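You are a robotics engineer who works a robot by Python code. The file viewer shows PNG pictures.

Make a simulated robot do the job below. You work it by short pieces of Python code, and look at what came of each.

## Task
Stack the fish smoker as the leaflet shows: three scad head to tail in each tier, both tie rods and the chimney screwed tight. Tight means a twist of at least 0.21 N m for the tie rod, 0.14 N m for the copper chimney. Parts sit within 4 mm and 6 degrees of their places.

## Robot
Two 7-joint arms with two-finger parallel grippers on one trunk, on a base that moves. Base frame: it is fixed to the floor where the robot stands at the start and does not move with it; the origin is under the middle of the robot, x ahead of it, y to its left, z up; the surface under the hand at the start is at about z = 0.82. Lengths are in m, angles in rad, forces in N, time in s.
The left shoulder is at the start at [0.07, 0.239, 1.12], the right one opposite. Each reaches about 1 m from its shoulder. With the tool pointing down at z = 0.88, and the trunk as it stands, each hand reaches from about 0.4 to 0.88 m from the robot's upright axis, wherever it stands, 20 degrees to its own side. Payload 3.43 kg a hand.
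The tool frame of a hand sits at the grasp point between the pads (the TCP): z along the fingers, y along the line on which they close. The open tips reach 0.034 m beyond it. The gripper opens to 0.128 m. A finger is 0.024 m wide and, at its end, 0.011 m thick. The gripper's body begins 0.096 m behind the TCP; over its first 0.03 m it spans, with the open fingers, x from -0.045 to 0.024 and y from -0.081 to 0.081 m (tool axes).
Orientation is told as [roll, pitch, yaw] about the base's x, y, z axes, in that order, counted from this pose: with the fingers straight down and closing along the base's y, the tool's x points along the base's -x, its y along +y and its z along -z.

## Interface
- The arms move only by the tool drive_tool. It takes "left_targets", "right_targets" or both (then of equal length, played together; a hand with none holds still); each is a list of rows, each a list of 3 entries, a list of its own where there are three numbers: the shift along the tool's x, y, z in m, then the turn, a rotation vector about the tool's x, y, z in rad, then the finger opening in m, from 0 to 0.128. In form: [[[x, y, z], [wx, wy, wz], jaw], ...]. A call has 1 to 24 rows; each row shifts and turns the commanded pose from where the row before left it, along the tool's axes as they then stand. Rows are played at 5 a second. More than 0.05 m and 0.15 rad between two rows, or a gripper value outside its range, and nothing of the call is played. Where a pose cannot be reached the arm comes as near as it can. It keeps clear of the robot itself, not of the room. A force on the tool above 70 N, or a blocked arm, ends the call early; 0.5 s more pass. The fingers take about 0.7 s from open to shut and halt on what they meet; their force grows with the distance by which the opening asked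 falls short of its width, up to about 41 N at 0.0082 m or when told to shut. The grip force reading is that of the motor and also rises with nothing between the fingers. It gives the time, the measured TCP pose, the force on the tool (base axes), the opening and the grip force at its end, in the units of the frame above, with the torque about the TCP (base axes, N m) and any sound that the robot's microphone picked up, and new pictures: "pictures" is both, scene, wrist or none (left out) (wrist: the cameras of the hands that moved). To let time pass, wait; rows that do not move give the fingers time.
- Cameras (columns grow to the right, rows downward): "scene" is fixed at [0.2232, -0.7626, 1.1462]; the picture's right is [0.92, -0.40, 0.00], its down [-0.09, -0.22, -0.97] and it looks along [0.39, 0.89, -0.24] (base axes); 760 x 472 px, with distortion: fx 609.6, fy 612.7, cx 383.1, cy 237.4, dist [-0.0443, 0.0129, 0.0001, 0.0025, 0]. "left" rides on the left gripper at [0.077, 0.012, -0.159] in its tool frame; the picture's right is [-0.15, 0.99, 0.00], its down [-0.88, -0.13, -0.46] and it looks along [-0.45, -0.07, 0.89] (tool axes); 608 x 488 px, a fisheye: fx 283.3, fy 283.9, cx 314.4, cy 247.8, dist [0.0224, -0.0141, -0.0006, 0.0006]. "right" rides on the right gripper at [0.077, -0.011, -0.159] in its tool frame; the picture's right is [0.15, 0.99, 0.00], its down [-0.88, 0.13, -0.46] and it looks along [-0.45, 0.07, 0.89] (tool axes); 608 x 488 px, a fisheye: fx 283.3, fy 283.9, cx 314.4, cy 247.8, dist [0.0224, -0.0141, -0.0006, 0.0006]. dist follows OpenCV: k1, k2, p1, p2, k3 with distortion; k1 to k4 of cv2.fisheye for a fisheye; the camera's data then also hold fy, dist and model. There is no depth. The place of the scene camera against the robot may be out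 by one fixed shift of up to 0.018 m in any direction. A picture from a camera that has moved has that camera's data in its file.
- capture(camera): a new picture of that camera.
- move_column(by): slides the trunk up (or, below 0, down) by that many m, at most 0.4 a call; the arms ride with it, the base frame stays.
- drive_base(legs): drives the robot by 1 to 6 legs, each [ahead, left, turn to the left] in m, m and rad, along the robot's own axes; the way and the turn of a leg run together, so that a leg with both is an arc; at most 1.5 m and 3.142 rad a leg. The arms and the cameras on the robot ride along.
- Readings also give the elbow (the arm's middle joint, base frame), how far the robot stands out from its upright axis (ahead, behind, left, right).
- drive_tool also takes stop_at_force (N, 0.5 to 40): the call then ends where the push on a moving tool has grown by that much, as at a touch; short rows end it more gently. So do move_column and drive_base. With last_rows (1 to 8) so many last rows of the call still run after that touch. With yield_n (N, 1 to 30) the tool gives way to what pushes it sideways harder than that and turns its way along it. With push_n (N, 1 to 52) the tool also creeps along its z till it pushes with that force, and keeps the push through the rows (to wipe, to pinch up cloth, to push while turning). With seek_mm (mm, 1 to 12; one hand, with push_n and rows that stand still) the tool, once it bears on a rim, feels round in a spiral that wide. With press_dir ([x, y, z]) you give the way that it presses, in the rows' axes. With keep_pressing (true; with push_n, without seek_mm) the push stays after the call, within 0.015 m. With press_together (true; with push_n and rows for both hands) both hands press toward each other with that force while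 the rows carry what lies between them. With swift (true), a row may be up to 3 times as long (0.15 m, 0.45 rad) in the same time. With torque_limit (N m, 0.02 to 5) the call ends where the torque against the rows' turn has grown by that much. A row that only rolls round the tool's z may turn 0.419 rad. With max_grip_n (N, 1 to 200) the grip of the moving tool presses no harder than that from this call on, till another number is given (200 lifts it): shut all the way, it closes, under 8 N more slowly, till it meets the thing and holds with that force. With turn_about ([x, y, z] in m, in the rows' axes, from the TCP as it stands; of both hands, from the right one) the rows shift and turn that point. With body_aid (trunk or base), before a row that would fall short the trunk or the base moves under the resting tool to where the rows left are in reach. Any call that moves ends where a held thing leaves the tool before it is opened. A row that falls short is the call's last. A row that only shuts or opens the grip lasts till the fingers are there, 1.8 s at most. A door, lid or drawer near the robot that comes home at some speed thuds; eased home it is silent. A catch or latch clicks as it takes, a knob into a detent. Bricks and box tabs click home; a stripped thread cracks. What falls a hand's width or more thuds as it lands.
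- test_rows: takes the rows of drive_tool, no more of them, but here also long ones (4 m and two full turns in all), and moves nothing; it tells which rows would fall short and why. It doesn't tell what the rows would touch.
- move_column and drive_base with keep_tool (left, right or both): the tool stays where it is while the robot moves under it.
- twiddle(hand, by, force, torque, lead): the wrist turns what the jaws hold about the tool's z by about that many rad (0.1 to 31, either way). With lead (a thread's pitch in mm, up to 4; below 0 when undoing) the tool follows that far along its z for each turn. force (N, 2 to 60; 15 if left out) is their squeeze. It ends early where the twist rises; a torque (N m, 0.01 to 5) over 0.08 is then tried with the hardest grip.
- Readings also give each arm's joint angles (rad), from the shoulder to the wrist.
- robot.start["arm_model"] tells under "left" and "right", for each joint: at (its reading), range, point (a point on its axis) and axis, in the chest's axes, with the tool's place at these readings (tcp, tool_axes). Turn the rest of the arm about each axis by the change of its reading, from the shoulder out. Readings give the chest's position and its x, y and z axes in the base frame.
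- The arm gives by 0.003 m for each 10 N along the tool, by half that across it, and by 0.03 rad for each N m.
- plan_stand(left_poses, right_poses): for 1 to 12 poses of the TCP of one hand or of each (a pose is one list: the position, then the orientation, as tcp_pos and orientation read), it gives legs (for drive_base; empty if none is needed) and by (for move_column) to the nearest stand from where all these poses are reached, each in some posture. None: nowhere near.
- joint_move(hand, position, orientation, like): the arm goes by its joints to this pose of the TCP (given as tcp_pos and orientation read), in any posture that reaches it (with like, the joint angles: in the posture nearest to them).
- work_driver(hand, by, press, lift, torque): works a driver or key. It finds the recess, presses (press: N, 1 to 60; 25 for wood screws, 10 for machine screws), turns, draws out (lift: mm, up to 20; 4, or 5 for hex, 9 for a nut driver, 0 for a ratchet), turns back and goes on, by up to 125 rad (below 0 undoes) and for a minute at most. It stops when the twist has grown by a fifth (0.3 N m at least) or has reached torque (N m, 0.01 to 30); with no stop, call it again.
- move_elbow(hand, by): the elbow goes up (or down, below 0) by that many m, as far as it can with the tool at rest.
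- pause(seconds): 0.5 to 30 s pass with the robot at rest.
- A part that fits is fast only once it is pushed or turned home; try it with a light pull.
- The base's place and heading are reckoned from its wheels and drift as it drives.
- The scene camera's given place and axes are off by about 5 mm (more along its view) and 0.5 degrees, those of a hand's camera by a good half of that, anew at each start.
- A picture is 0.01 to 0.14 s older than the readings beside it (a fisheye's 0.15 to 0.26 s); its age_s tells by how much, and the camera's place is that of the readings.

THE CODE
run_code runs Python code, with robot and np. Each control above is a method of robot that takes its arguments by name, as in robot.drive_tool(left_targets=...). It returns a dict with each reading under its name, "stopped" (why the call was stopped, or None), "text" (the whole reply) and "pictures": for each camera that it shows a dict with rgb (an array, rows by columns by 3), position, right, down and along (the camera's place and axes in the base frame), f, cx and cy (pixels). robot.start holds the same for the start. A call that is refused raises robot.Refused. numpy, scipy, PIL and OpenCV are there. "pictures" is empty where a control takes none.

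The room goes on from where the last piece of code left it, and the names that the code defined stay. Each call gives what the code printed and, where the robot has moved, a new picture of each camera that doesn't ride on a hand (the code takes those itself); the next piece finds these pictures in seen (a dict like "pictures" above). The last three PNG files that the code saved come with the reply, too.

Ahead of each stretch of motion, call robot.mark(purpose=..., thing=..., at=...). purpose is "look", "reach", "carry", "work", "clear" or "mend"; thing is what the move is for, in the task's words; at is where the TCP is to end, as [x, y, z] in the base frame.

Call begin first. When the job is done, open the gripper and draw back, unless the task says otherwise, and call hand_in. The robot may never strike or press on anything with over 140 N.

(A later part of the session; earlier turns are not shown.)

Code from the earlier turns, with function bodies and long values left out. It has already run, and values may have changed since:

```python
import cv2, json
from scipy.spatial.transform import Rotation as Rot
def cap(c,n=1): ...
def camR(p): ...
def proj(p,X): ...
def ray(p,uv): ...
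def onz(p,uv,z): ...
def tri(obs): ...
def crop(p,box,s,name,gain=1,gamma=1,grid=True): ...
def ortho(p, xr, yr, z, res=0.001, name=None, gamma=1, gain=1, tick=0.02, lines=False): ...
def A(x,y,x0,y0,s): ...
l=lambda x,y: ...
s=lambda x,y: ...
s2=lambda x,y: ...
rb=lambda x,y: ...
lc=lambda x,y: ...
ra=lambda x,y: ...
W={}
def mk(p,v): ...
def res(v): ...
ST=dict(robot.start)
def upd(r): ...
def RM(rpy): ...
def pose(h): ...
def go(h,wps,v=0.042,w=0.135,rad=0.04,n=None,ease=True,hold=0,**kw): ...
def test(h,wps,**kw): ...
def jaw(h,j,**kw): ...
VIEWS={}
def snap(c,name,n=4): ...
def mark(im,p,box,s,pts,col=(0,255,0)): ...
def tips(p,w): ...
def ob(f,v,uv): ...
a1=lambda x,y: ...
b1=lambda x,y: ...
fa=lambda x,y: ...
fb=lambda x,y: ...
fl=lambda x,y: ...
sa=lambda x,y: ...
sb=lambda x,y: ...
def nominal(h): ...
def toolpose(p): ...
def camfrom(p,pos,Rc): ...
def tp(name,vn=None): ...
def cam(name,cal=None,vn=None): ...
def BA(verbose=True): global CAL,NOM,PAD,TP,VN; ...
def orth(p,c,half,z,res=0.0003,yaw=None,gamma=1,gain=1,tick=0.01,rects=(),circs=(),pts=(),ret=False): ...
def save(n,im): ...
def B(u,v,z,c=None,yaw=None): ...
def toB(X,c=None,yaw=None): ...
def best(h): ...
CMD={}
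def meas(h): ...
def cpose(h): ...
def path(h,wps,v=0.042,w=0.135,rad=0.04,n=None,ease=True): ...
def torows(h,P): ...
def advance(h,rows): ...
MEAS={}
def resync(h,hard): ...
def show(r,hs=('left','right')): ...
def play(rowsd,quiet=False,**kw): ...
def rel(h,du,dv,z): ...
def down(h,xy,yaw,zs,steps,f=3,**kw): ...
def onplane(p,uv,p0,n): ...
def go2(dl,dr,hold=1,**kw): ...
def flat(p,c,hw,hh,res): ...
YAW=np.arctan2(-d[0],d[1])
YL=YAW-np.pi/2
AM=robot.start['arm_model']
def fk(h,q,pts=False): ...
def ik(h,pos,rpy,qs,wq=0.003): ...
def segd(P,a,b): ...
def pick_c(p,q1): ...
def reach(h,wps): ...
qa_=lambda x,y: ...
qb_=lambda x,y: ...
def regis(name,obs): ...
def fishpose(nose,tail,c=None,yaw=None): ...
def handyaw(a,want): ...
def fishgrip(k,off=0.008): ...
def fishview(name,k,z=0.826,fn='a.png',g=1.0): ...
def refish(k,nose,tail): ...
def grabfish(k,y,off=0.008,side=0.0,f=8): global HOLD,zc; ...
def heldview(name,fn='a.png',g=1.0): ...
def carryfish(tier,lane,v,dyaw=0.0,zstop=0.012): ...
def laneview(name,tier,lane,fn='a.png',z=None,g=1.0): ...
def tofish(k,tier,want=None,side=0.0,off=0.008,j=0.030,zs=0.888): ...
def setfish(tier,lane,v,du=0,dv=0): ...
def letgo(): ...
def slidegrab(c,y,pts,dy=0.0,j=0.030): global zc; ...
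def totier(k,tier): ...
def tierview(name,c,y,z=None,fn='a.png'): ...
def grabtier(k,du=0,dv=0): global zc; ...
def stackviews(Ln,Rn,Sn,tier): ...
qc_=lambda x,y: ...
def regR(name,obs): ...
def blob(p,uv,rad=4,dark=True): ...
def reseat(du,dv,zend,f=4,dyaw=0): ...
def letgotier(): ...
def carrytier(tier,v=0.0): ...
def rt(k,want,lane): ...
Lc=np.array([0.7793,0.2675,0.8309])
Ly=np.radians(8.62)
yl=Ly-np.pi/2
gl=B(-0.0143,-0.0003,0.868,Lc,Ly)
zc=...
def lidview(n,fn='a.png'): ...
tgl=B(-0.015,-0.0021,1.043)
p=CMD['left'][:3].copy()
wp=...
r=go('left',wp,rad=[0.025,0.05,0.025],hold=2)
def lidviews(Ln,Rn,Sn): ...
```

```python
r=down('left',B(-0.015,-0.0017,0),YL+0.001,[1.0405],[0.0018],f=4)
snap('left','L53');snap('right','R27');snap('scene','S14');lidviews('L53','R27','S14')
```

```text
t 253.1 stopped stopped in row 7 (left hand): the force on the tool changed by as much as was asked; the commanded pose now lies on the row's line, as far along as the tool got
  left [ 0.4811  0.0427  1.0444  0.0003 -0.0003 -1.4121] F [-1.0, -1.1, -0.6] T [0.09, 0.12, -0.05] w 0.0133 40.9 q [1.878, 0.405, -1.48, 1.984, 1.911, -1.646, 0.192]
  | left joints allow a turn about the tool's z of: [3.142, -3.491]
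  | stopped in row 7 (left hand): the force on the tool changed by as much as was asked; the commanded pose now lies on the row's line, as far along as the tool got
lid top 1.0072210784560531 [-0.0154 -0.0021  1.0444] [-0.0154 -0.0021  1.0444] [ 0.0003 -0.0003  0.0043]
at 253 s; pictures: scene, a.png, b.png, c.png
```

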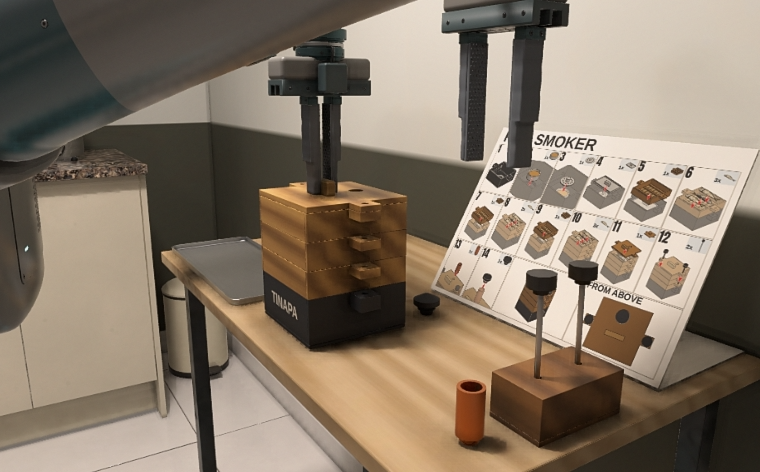

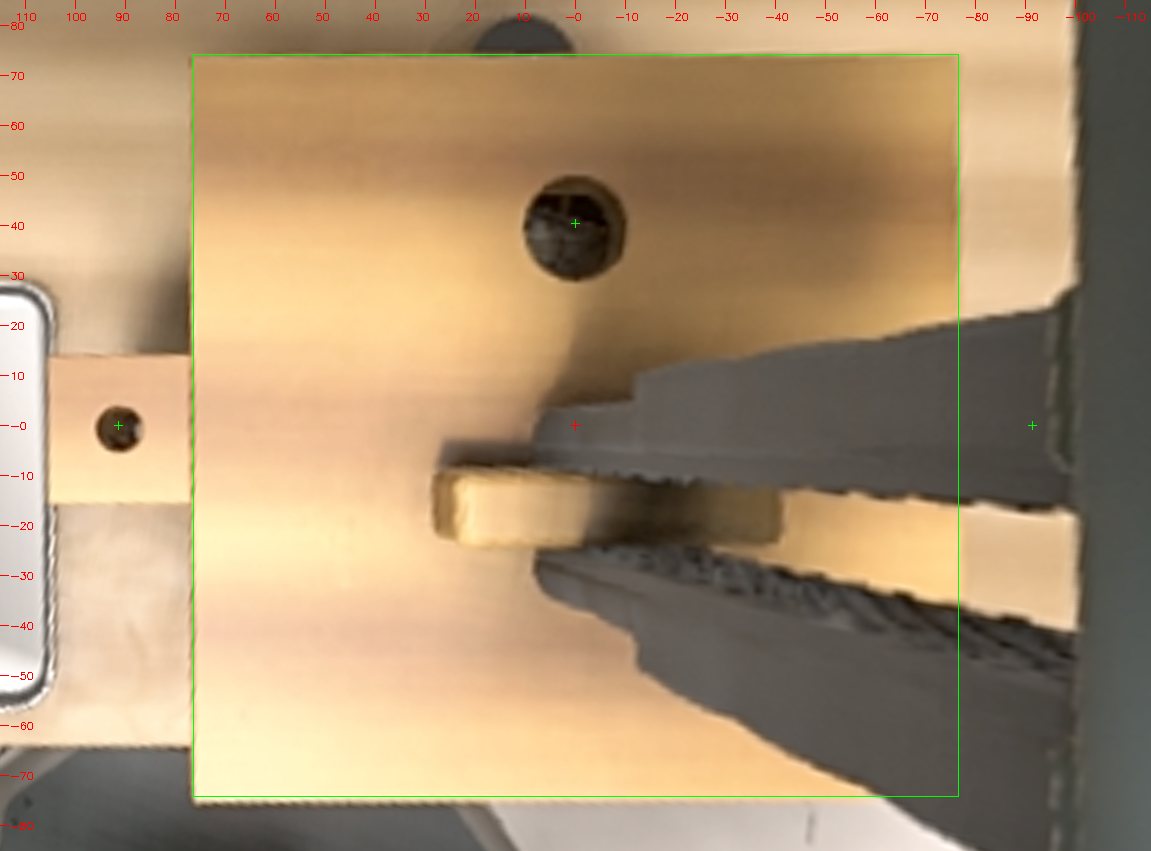

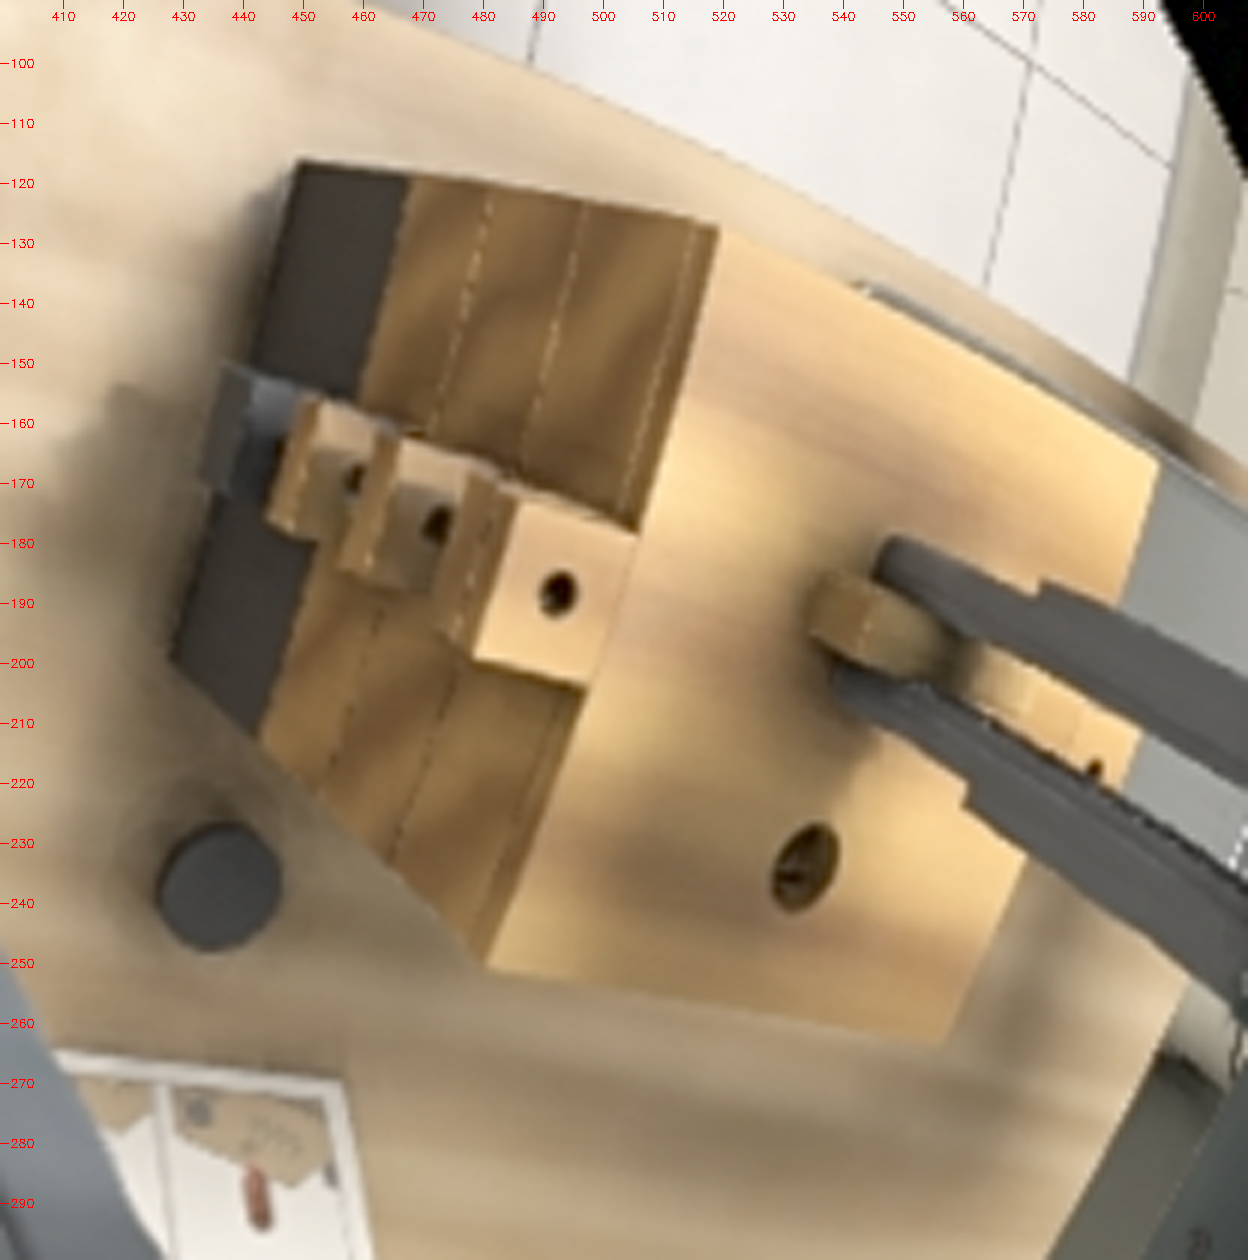

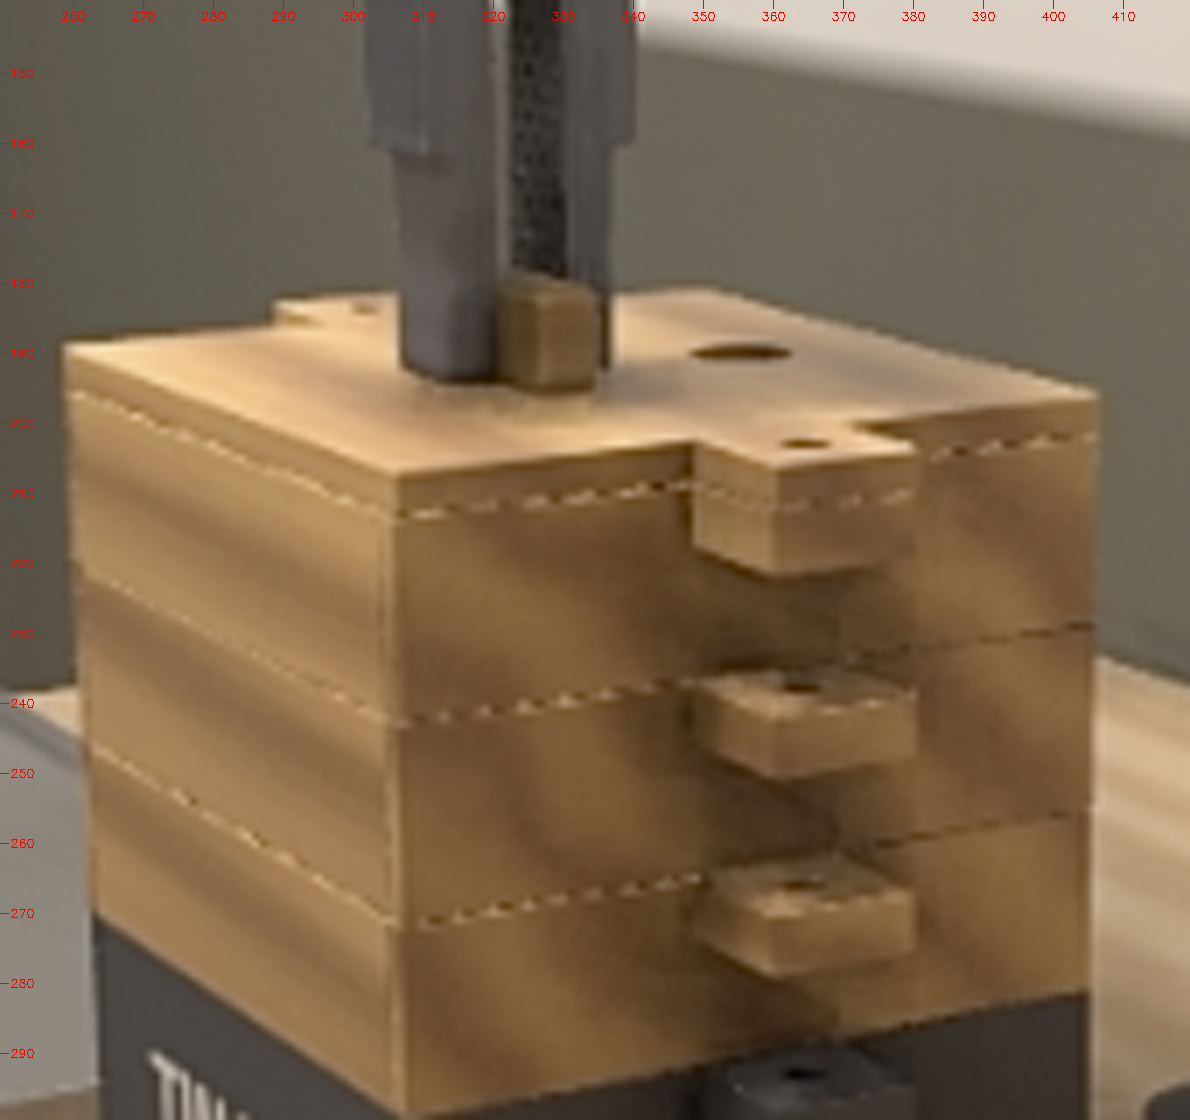

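```python
save('a.png',VIEWS['R27']['rgb'])
crop(VIEWS['S14'],(440,245,640,455),6,'b.png',gamma=0.7)
for k in ['rod1top','rod2top','rod1hole','rod2hole','chimtop']:
    print(k,W[k],proj(cam('R27'),W[k]),proj(cam('S14'),W[k]))
crop(VIEWS['R27'],(170,130,330,330),7,'c.png',gamma=0.7)
print(AM['right']['range'])
```

```text
rod1top [ 0.5918 -0.2929  0.9776] [249.2578 176.9732] [541.0178 272.7415]
rod2top [ 0.6504 -0.2837  0.9781] [246.138  227.6497] [582.2555 263.0861]
rod1hole [ 0.5942 -0.2966  0.8692] [262.6306 160.3045] [537.5873 377.4676]
rod2hole [ 0.6533 -0.2875  0.8694] [259.0709 199.6193] [577.9002 363.301 ]
chimtop [ 0.5154 -0.2977  0.8766] [275.8977 106.5576] [470.9184 386.0181]
[[-1.15192, 2.96706], [-0.40143, 2.56563], [-2.56563, 2.56563], [0.03491, 2.51327], [-2.86234, 2.86234], [-2.00713, 2.00713], [-3.00197, 3.00197]]
at 253 s; pictures: a.png, b.png, c.png
```

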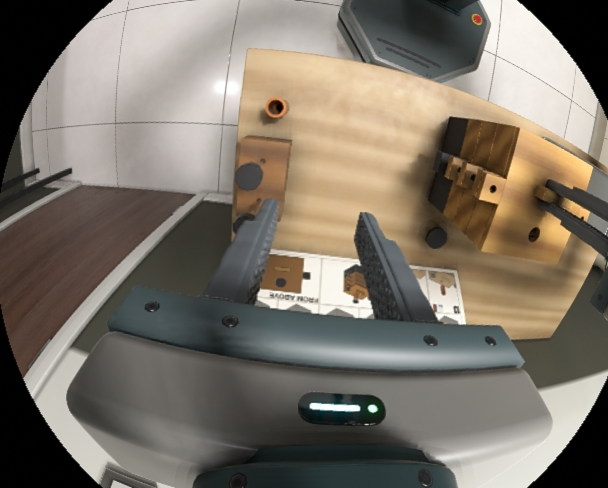

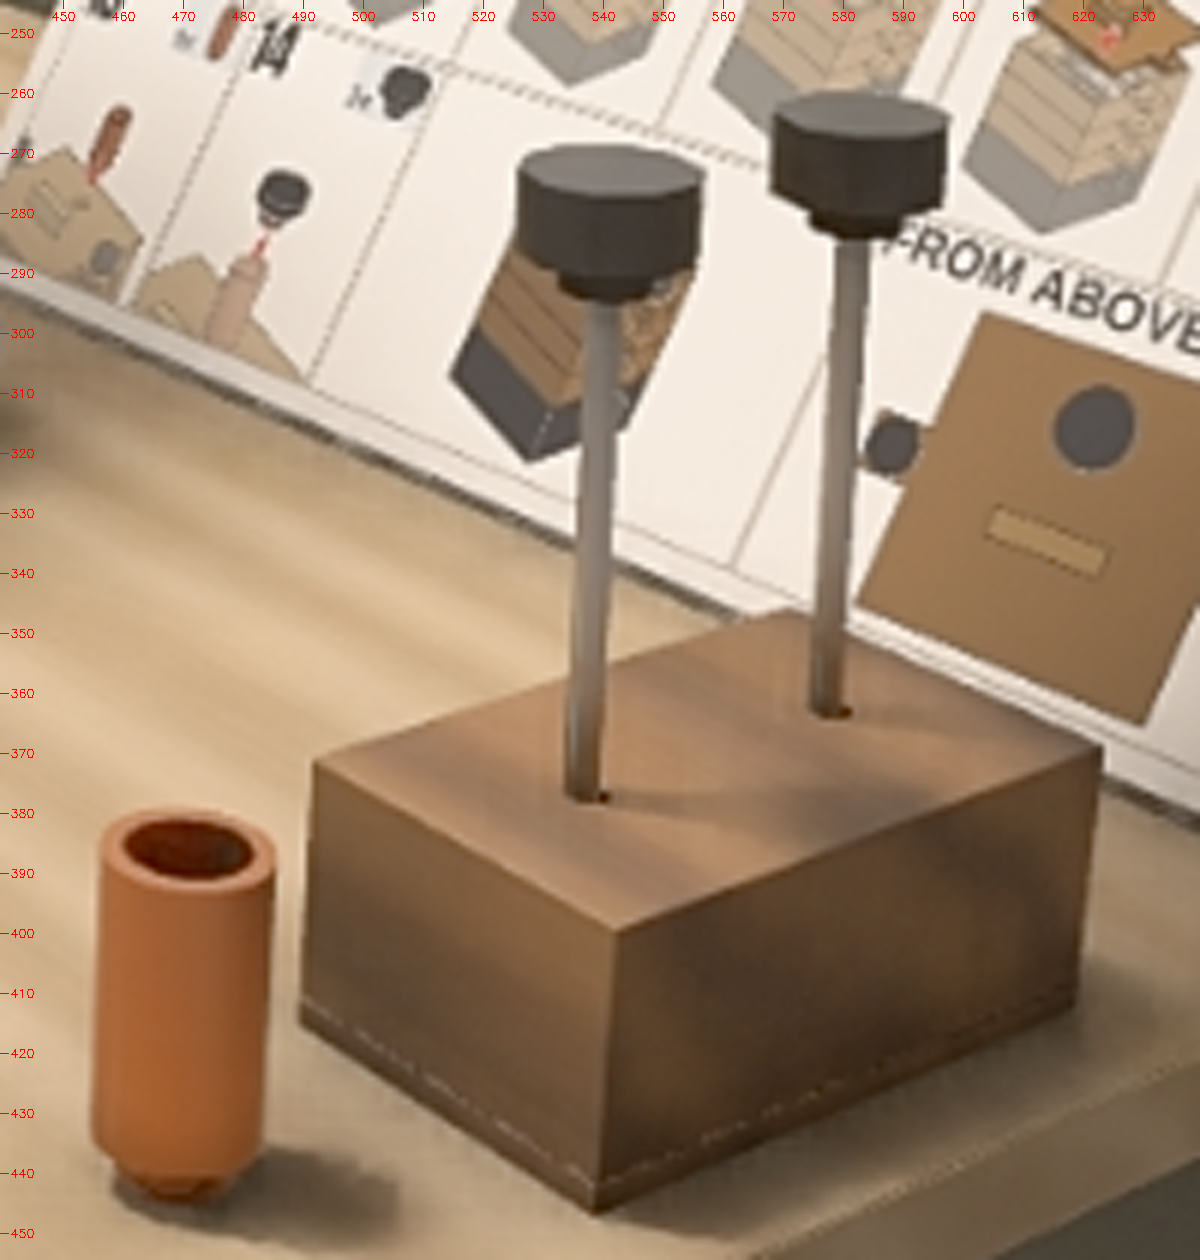

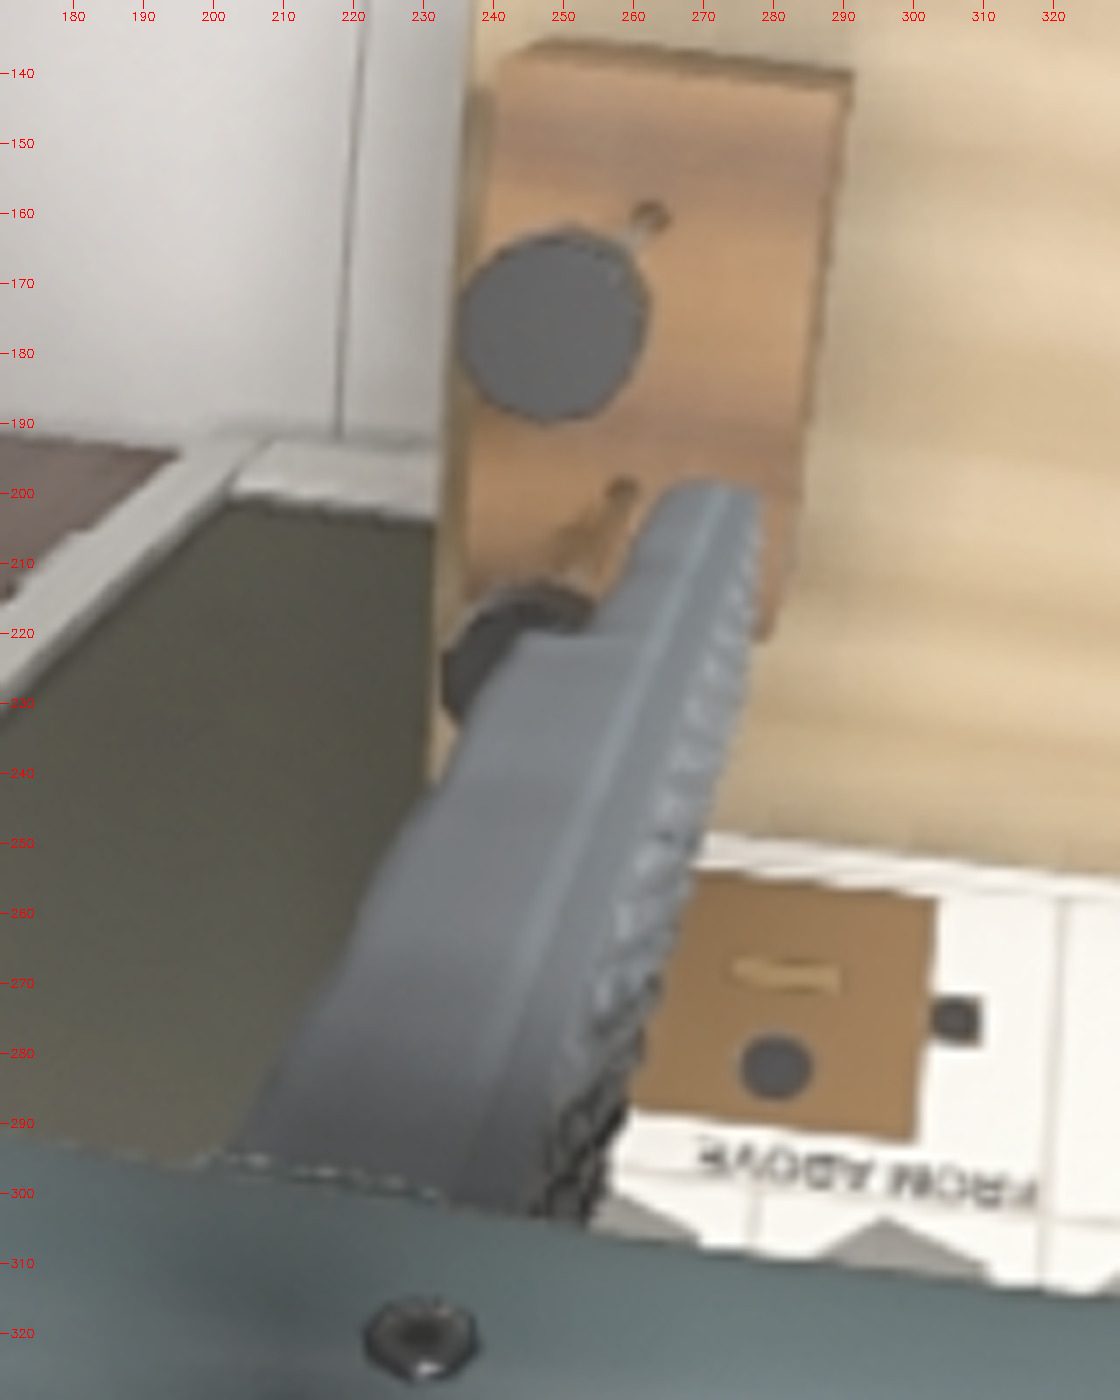

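```python
k1=W['rod1top'];yg=0.55
for v in (-0.0915,0.0915):
    wp=[([k1[0],k1[1],1.03],yg,None),([k1[0],k1[1],1.0],yg,None),([k1[0],k1[1],1.08],yg,None),(B(0,-0.19,1.2),yg,None),(B(0,v,1.2),yg,None),(B(0,v,1.06),yg,None)]
    test('right',wp)
    q0=np.array(ST['right_joint angles'])
    for z in (1.2,1.06):
        q,e=ik('right',B(0,v,z),[0,0,yg],q0);print(np.round(q,2),round(e,4),fk('right',q,True)[2][3]);q0=q
print(ST['chest position'])
```

```text
right hand would fall short: row 6, 7 (row 6: the arm would meet the other arm; short by 0.026 m and 0.0 rad; another posture of the arm reaches the last pose; with body_aid the robot looks for a place from which the rows are in reach)
[ 2.09  0.34 -1.41  1.62 -1.05  1.85 -2.29] 0.0 [ 0.4285 -0.353   1.3274]
[ 1.9   0.39 -1.5   1.86 -1.22  1.66 -2.19] 0.0 [ 0.4558 -0.3743  1.2532]
right hand would fall short: row 6, 7, 8, 9 (row 6: the arm would meet the other arm; short by 0.054 m and 0.0 rad; the last pose is in reach with the trunk moved by 0.3 m; with body_aid the robot looks for a place from which the rows are in reach)
[ 2.12 -0.06 -1.41  1.34 -1.06  1.8  -2.19] 0.0 [ 0.4318 -0.1839  1.3434]
[ 1.94 -0.02 -1.52  1.59 -1.2   1.61 -2.07] 0.0 [ 0.4691 -0.1995  1.2727]
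[0.0043, 0.0, 1.1184]
at 253 s; pictures: scene
```

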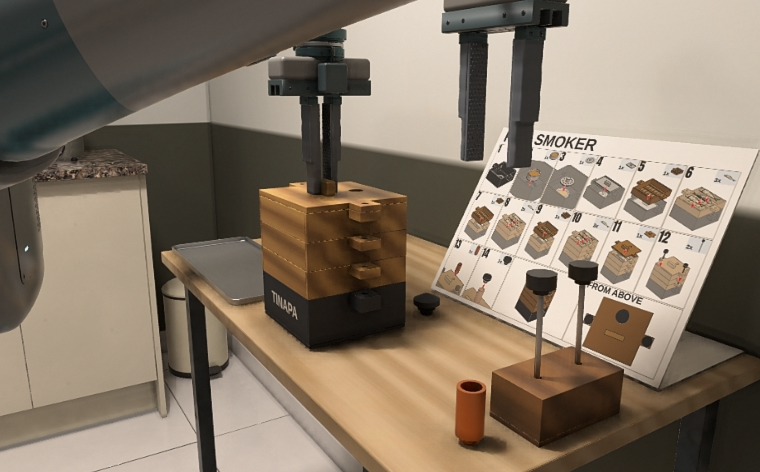

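```python
p=CMD['left'][:3]
wl=[([p[0],p[1],1.075],CMD['left'][5],None),([p[0]-0.002,p[1]+0.03,1.095],CMD['left'][5]+0.15,None),(B(0.06,0.345,1.09),YAW,None)]
test('left',wl)
```

```text
every row is in reach
at 253 s; pictures: scene
```

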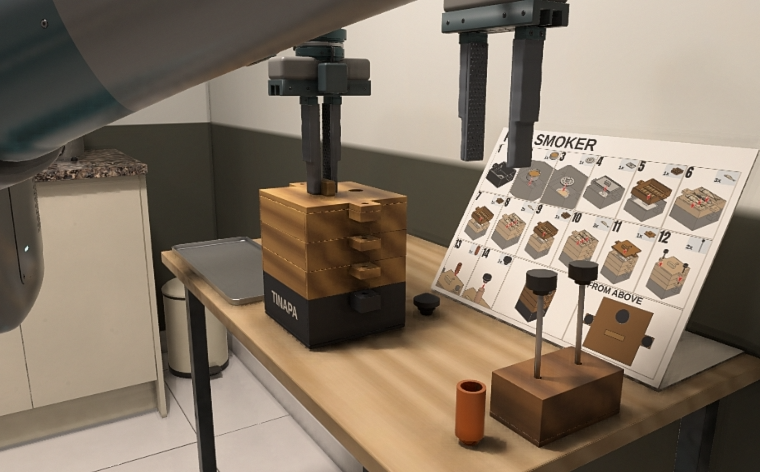

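```python
robot.mark(purpose='clear',thing='lid',at=B(0.06,0.345,1.09).tolist())
jaw('left',0.030,quiet=True)
wl=[([p[0],p[1],1.078],CMD['left'][5],None),([p[0]-0.002,p[1]+0.03,1.095],CMD['left'][5]+0.15,None),(B(0.06,0.345,1.09),YAW,None)]
r=go('left',wl,rad=[0.01,0.03])
robot.mark(purpose='reach',thing='tie rod',at=[k1[0],k1[1],1.0])
wr=[([k1[0],k1[1],1.06],yg,0.046),([k1[0],k1[1],1.022],yg,0.046)]
r=go('right',wr,rad=0.025,hold=1,max_grip_n=200)
snap('right','R28');snap('left','L54');snap('scene','S15')
save('a.png',np.hstack([orth(cam('R28'),k1,0.035,0.978,0.0001,yaw=yg,gamma=0.6,circs=[(0,0,0.015)],tick=0.005),orth(cam('R28'),k1,0.035,0.8695,0.0001,yaw=yg,gamma=0.8,tick=0.005)]))
save('b.png',np.hstack([VIEWS['R28']['rgb'],VIEWS['L54']['rgb']]))
```

```text
t 257.7 stopped None
  left [ 0.5025  0.3977  1.0901 -0.0036 -0.0021  0.1578] F [0.8, 0.4, 0.0] T [0.0, 0.01, -0.02] w 0.0304 0.1 q [2.059, 1.127, -1.614, 1.913, 1.908, -1.862, 0.99]
  | left joints allow a turn about the tool's z of: [4.014, -2.094]
t 259.6 stopped None
  right [ 0.5932 -0.2939  1.0212 -0.0007  0.0014  0.5478] F [-0.4, -0.7, -0.5] T [-0.03, 0.02, 0.0] w 0.0464 0.1 q [1.866, 0.855, -1.614, 1.772, -1.346, 1.707, -2.763]
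  | right joints allow a turn about the tool's z of: [5.934, -0.175]
at 260 s; pictures: scene, a.png, b.png
```

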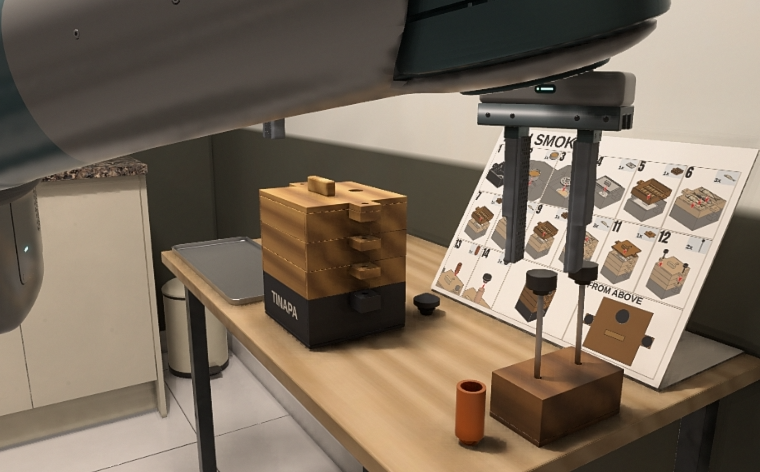

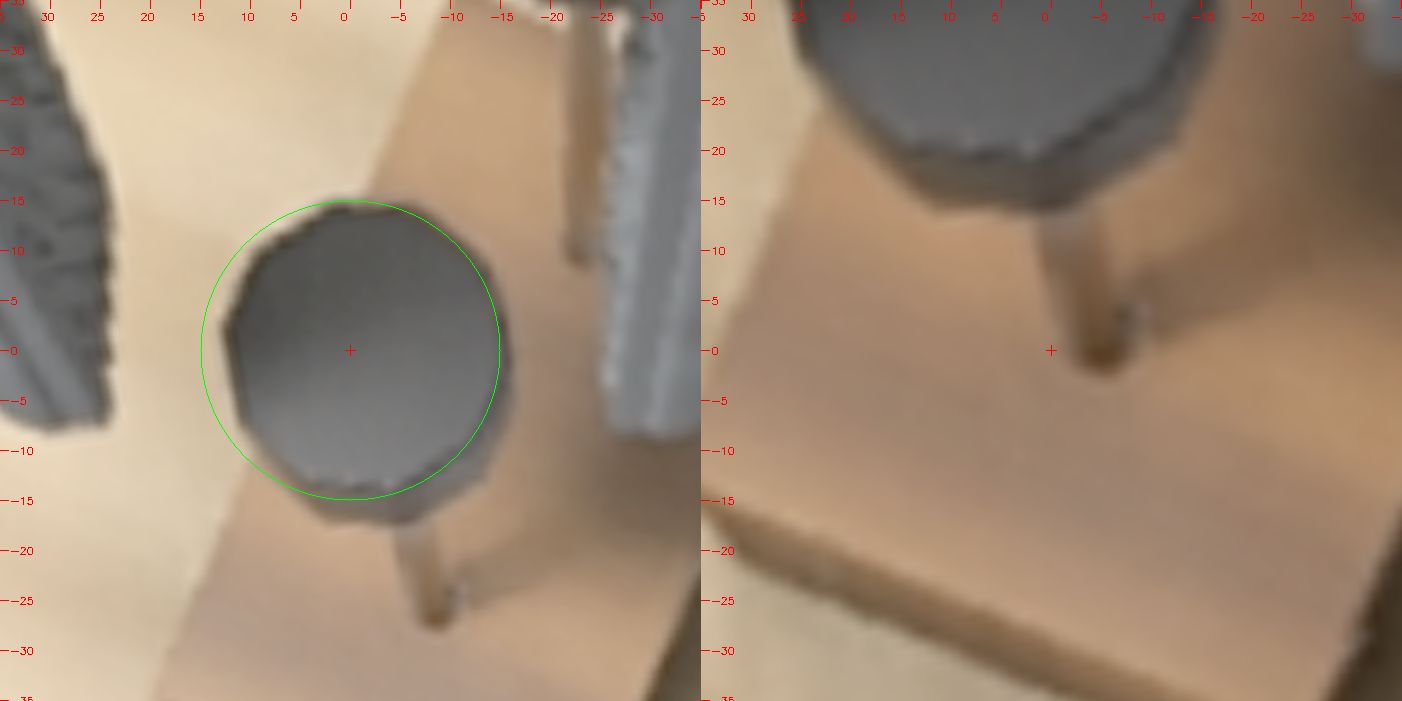

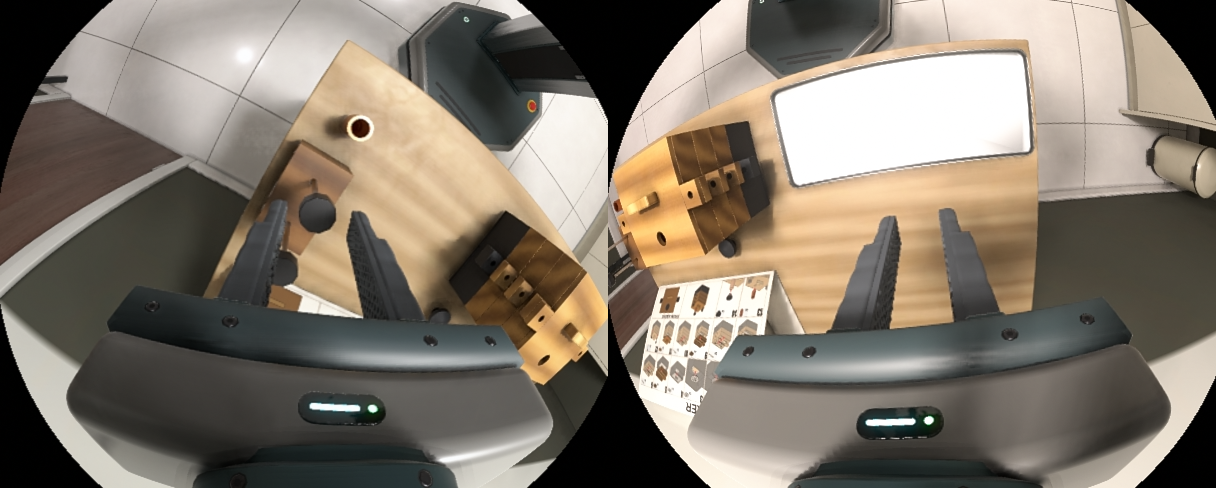

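```python
def decaview(n,c,z,y,ang,r=0.0147,half=0.022,res=0.00005,g=0.6):
    im=orth(cam(n),c,half,z,res,yaw=y,gamma=g,tick=0.005)
    a=ang+np.arange(10)*np.pi/5
    for t in a:
        u,v=-r*np.sin(t),r*np.cos(t);cv2.circle(im,(int((half-v)/res),int((half-u)/res)),3,(0,255,0),-1)
    return im
kc=B(0.0007,-0.0018,0.978,k1,yg);kh=B(0.0006,-0.0053,0.8695,k1,yg)
uvR=proj(cam('R28'),kc)
X,e=tri([(cam('R28'),uvR),(cam('S15'),(541.2,272.7)),(cam('R27'),(248.6,176.5))]);print(kc,X,e)
X,e=tri([(cam('R28'),proj(cam('R28'),kh)),(cam('S15'),(536.4,377.4))]);print(kh,X,e)
save('a.png',decaview('R28',kc,0.978,yg,np.radians(-5)))
crop(VIEWS['S15'],(490,230,620,400),7,'b.png',gamma=0.7)
```

```text
[ 0.5933 -0.294   0.978 ] [ 0.5921 -0.2937  0.9778] [array([ 1.4, -0.9]), array([0.7, 0. ]), array([-0.2,  0.6])]
[ 0.5951 -0.2971  0.8695] [ 0.5943 -0.2964  0.8691] [array([ 0.9, -0.2]), array([1.1, 0.1])]
at 260 s; pictures: a.png, b.png
```

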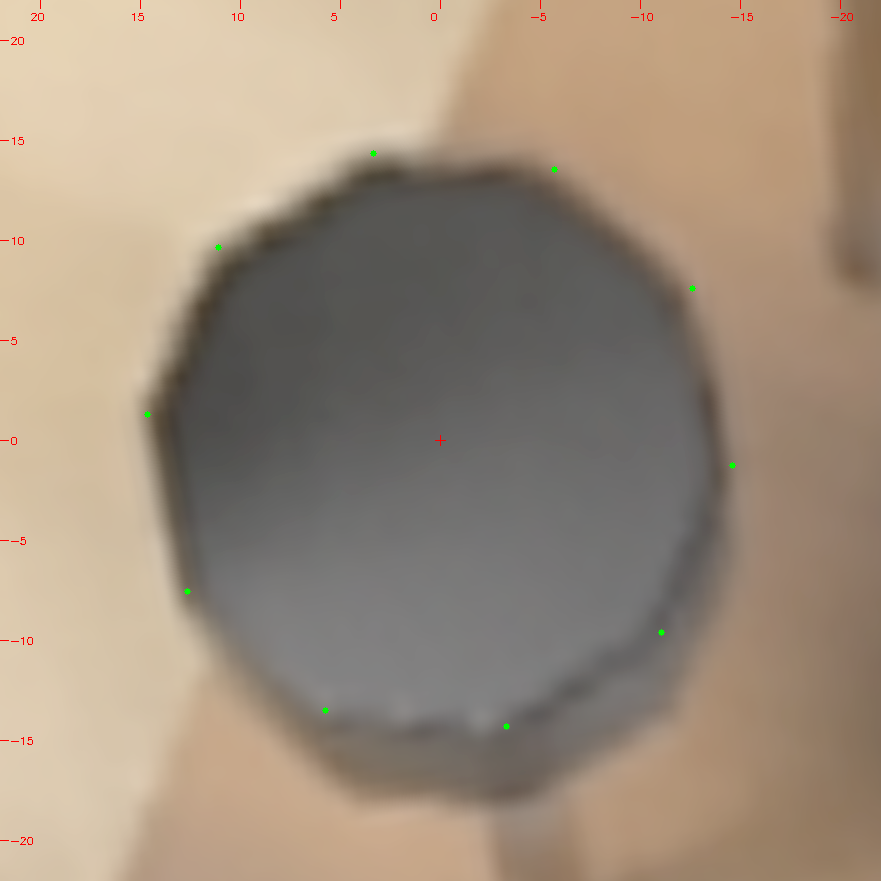

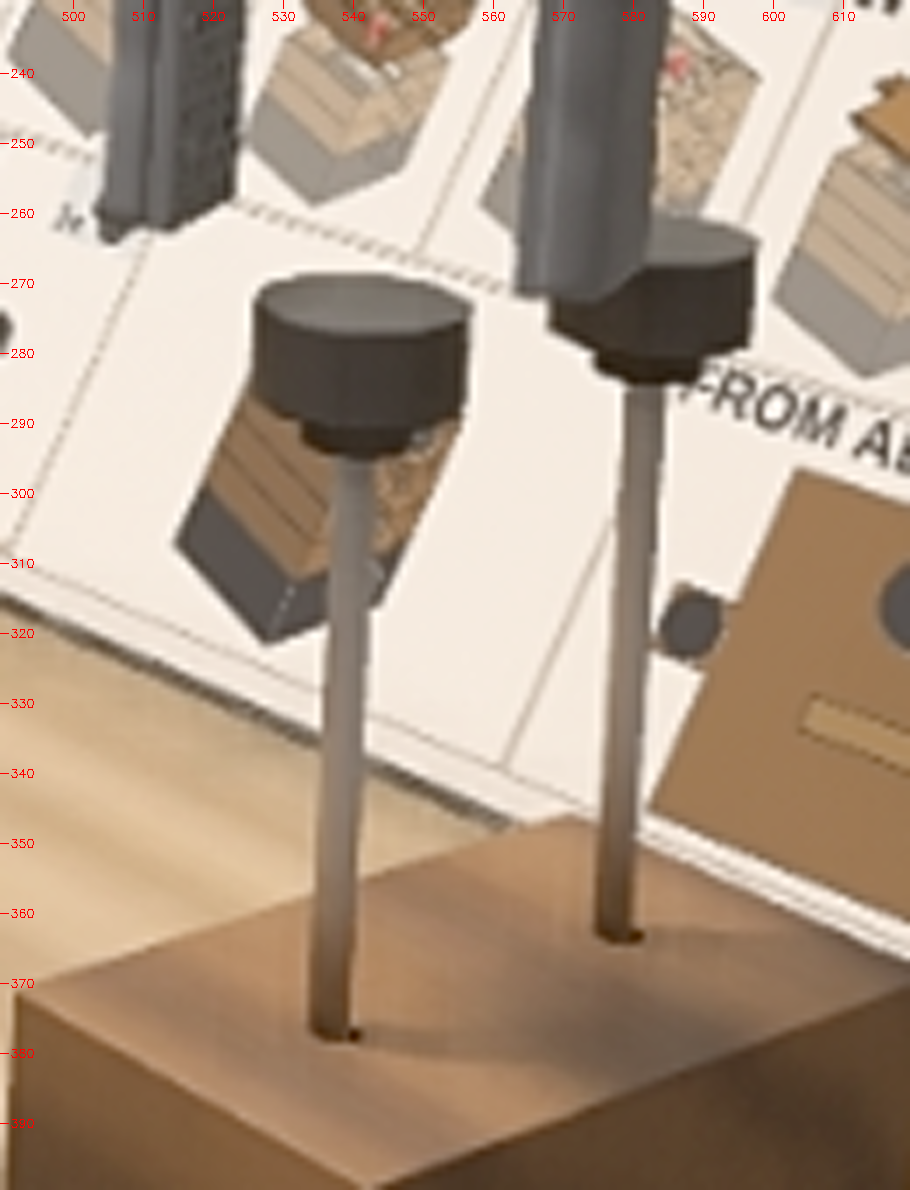

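```python
def along(d,yaw):
    """rpy with the tool's z along d and the given yaw"""
    d=d/np.linalg.norm(d);a=np.cross([0,0,-1.],d);R=Rot.from_rotvec(a/np.linalg.norm(a)*np.arcsin(np.linalg.norm(a)))*Rot.from_euler('z',yaw)
    e=R.as_euler('xyz');e[2]+=2*np.pi*np.round((yaw-e[2])/(2*np.pi));return e
d1=np.array([0.0019,-0.0029,-0.1085]);d1/=np.linalg.norm(d1);o1=along(d1,yg-np.radians(23));print(o1,RM(o1)[:,2],d1)
kc=np.array([0.5931,-0.2940,0.978]);g1=kc-0.019*d1
robot.mark(purpose='reach',thing='tie rod',at=g1.tolist())
r=go('right',[(g1-0.012*d1,o1,None),(g1,o1,None)],v=0.02,rad=0.004,hold=1)
snap('right','R29')
def knobview(n,fn='a.png',dz=0.019,ztip=None):
    pos,R=tp(n);y=np.arctan2(-R[1,0],-R[0,0]);c=pos+dz*R[:,2]
    ims=[decaview(n,c,c[2],y,np.radians(18),r=0.0145,half=0.025,res=0.00008)]
    if ztip is not None:
        c=pos+ztip*R[:,2];ims.append(orth(cam(n),c,0.025,c[2],0.00008,yaw=y,gamma=0.8,tick=0.005,circs=[(0,0,0.003)]))
    save(fn,np.hstack(ims))
knobview('R29',ztip=MEAS['right'][2]-0.8695)
```

```text
[-0.029  -0.0134  0.1488] [ 0.0175 -0.0267 -0.9995] [ 0.0175 -0.0267 -0.9995]
t 261.3 stopped None
  right [ 0.5926 -0.2947  0.9974 -0.0286 -0.0127  0.1484] F [0.1, -0.6, -0.4] T [-0.02, 0.01, -0.02] w 0.0464 0.2 q [1.862, 0.859, -1.672, 1.81, -1.389, 1.653, -2.342]
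  | right joints allow a turn about the tool's z of: [5.411, -0.524]
at 261 s; pictures: scene, a.png
```

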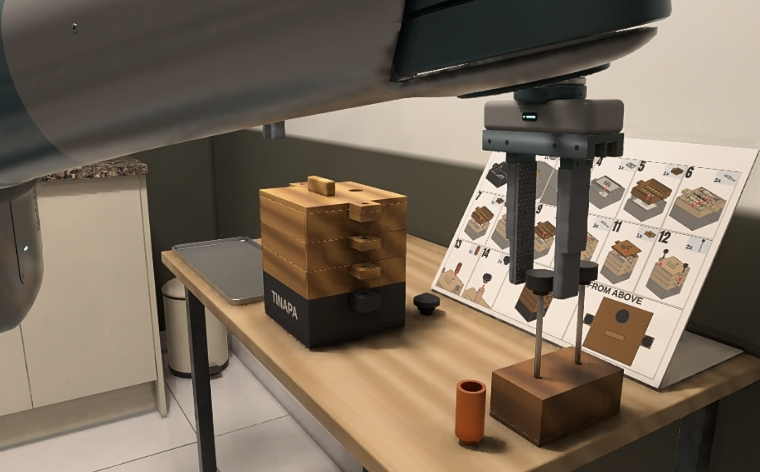

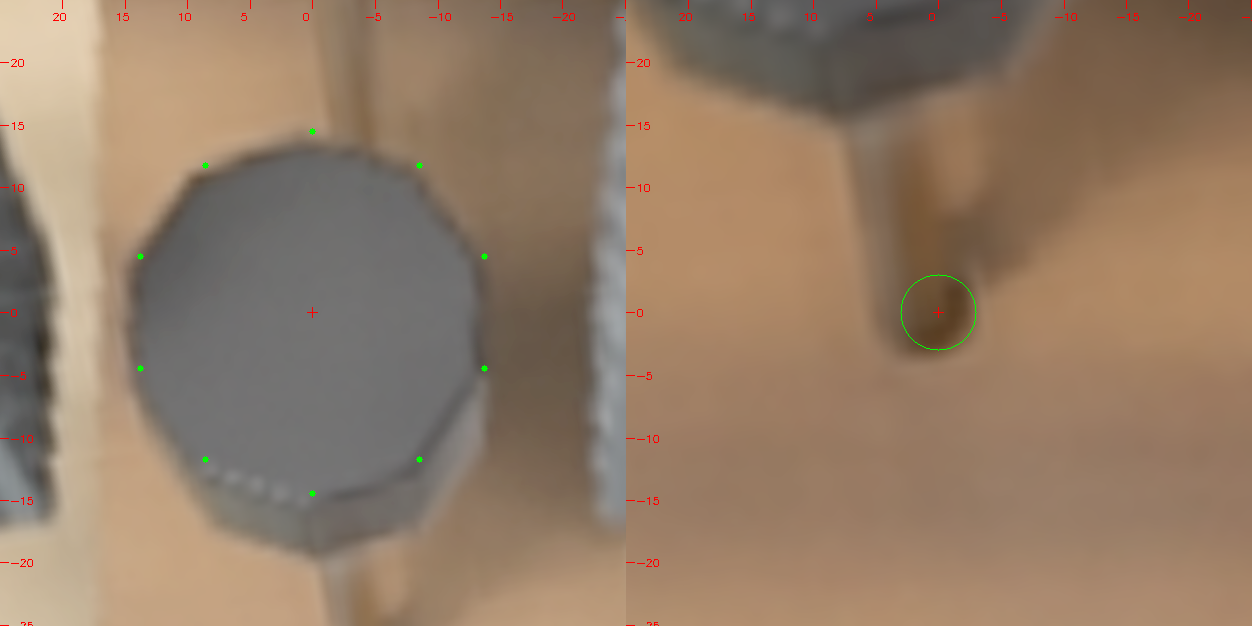

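```python
r=jaw('right',0.0,max_grip_n=200)
p=CMD['right'][:3].copy();o=CMD['right'][3:].copy();yr=1.1;HR=B(-0.0002,-0.0915,1.0067)
robot.mark(purpose='carry',thing='tie rod',at=[HR[0],HR[1],1.058])
wp=[(p-0.055*d1,o,None),(p-0.10*d1,o+[0.01,0.005,0.1],None),(B(0.01,-0.19,1.205),yr-0.15,None),([HR[0],HR[1],1.205],yr,None),([HR[0],HR[1],1.190],yr,None)]
reach('right',wp)
r=go('right',wp,rad=[0.002,0.035,0.04,0.012],hold=2)
snap('right','R30');snap('left','L55');snap('scene','S16')
save('a.png',np.hstack([orth(cam('R30'),HR,0.03,1.0067,0.0001,yaw=yr,gamma=0.9,tick=0.005,circs=[(0,0,0.0045)]),orth(cam('R30'),HR,0.03,MEAS['right'][2]-0.173,0.0001,yaw=yr,gamma=0.9,tick=0.005,circs=[(0,0,0.003)])]))
crop(VIEWS['S16'],(310,20,420,240),6,'b.png',gamma=0.7)
save('c.png',np.hstack([VIEWS['R30']['rgb'],VIEWS['L55']['rgb']]))
```

```text
t 261.8 stopped None
  right [ 0.5925 -0.2948  0.9976 -0.0287 -0.0126  0.1485] F [0.17, 0.05, -0.19] T [0.03, -0.06, -0.01] w 0.0285 41.0 q [1.864, 0.859, -1.672, 1.81, -1.389, 1.653, -2.342]
  | right joints allow a turn about the tool's z of: [5.411, -0.524]
t 264.7 stopped None
  right [ 0.5112 -0.0413  1.1898 -0.0039 -0.0026  1.0975] F [-0.26, 0.45, -0.79] T [-0.04, -0.01, -0.03] w 0.0286 41.0 q [2.073, 0.349, -1.407, 1.665, -1.059, 1.833, -2.815]
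  | right joints allow a turn about the tool's z of: [6.283, -0.175]
at 265 s; pictures: scene, a.png, b.png, c.png
```

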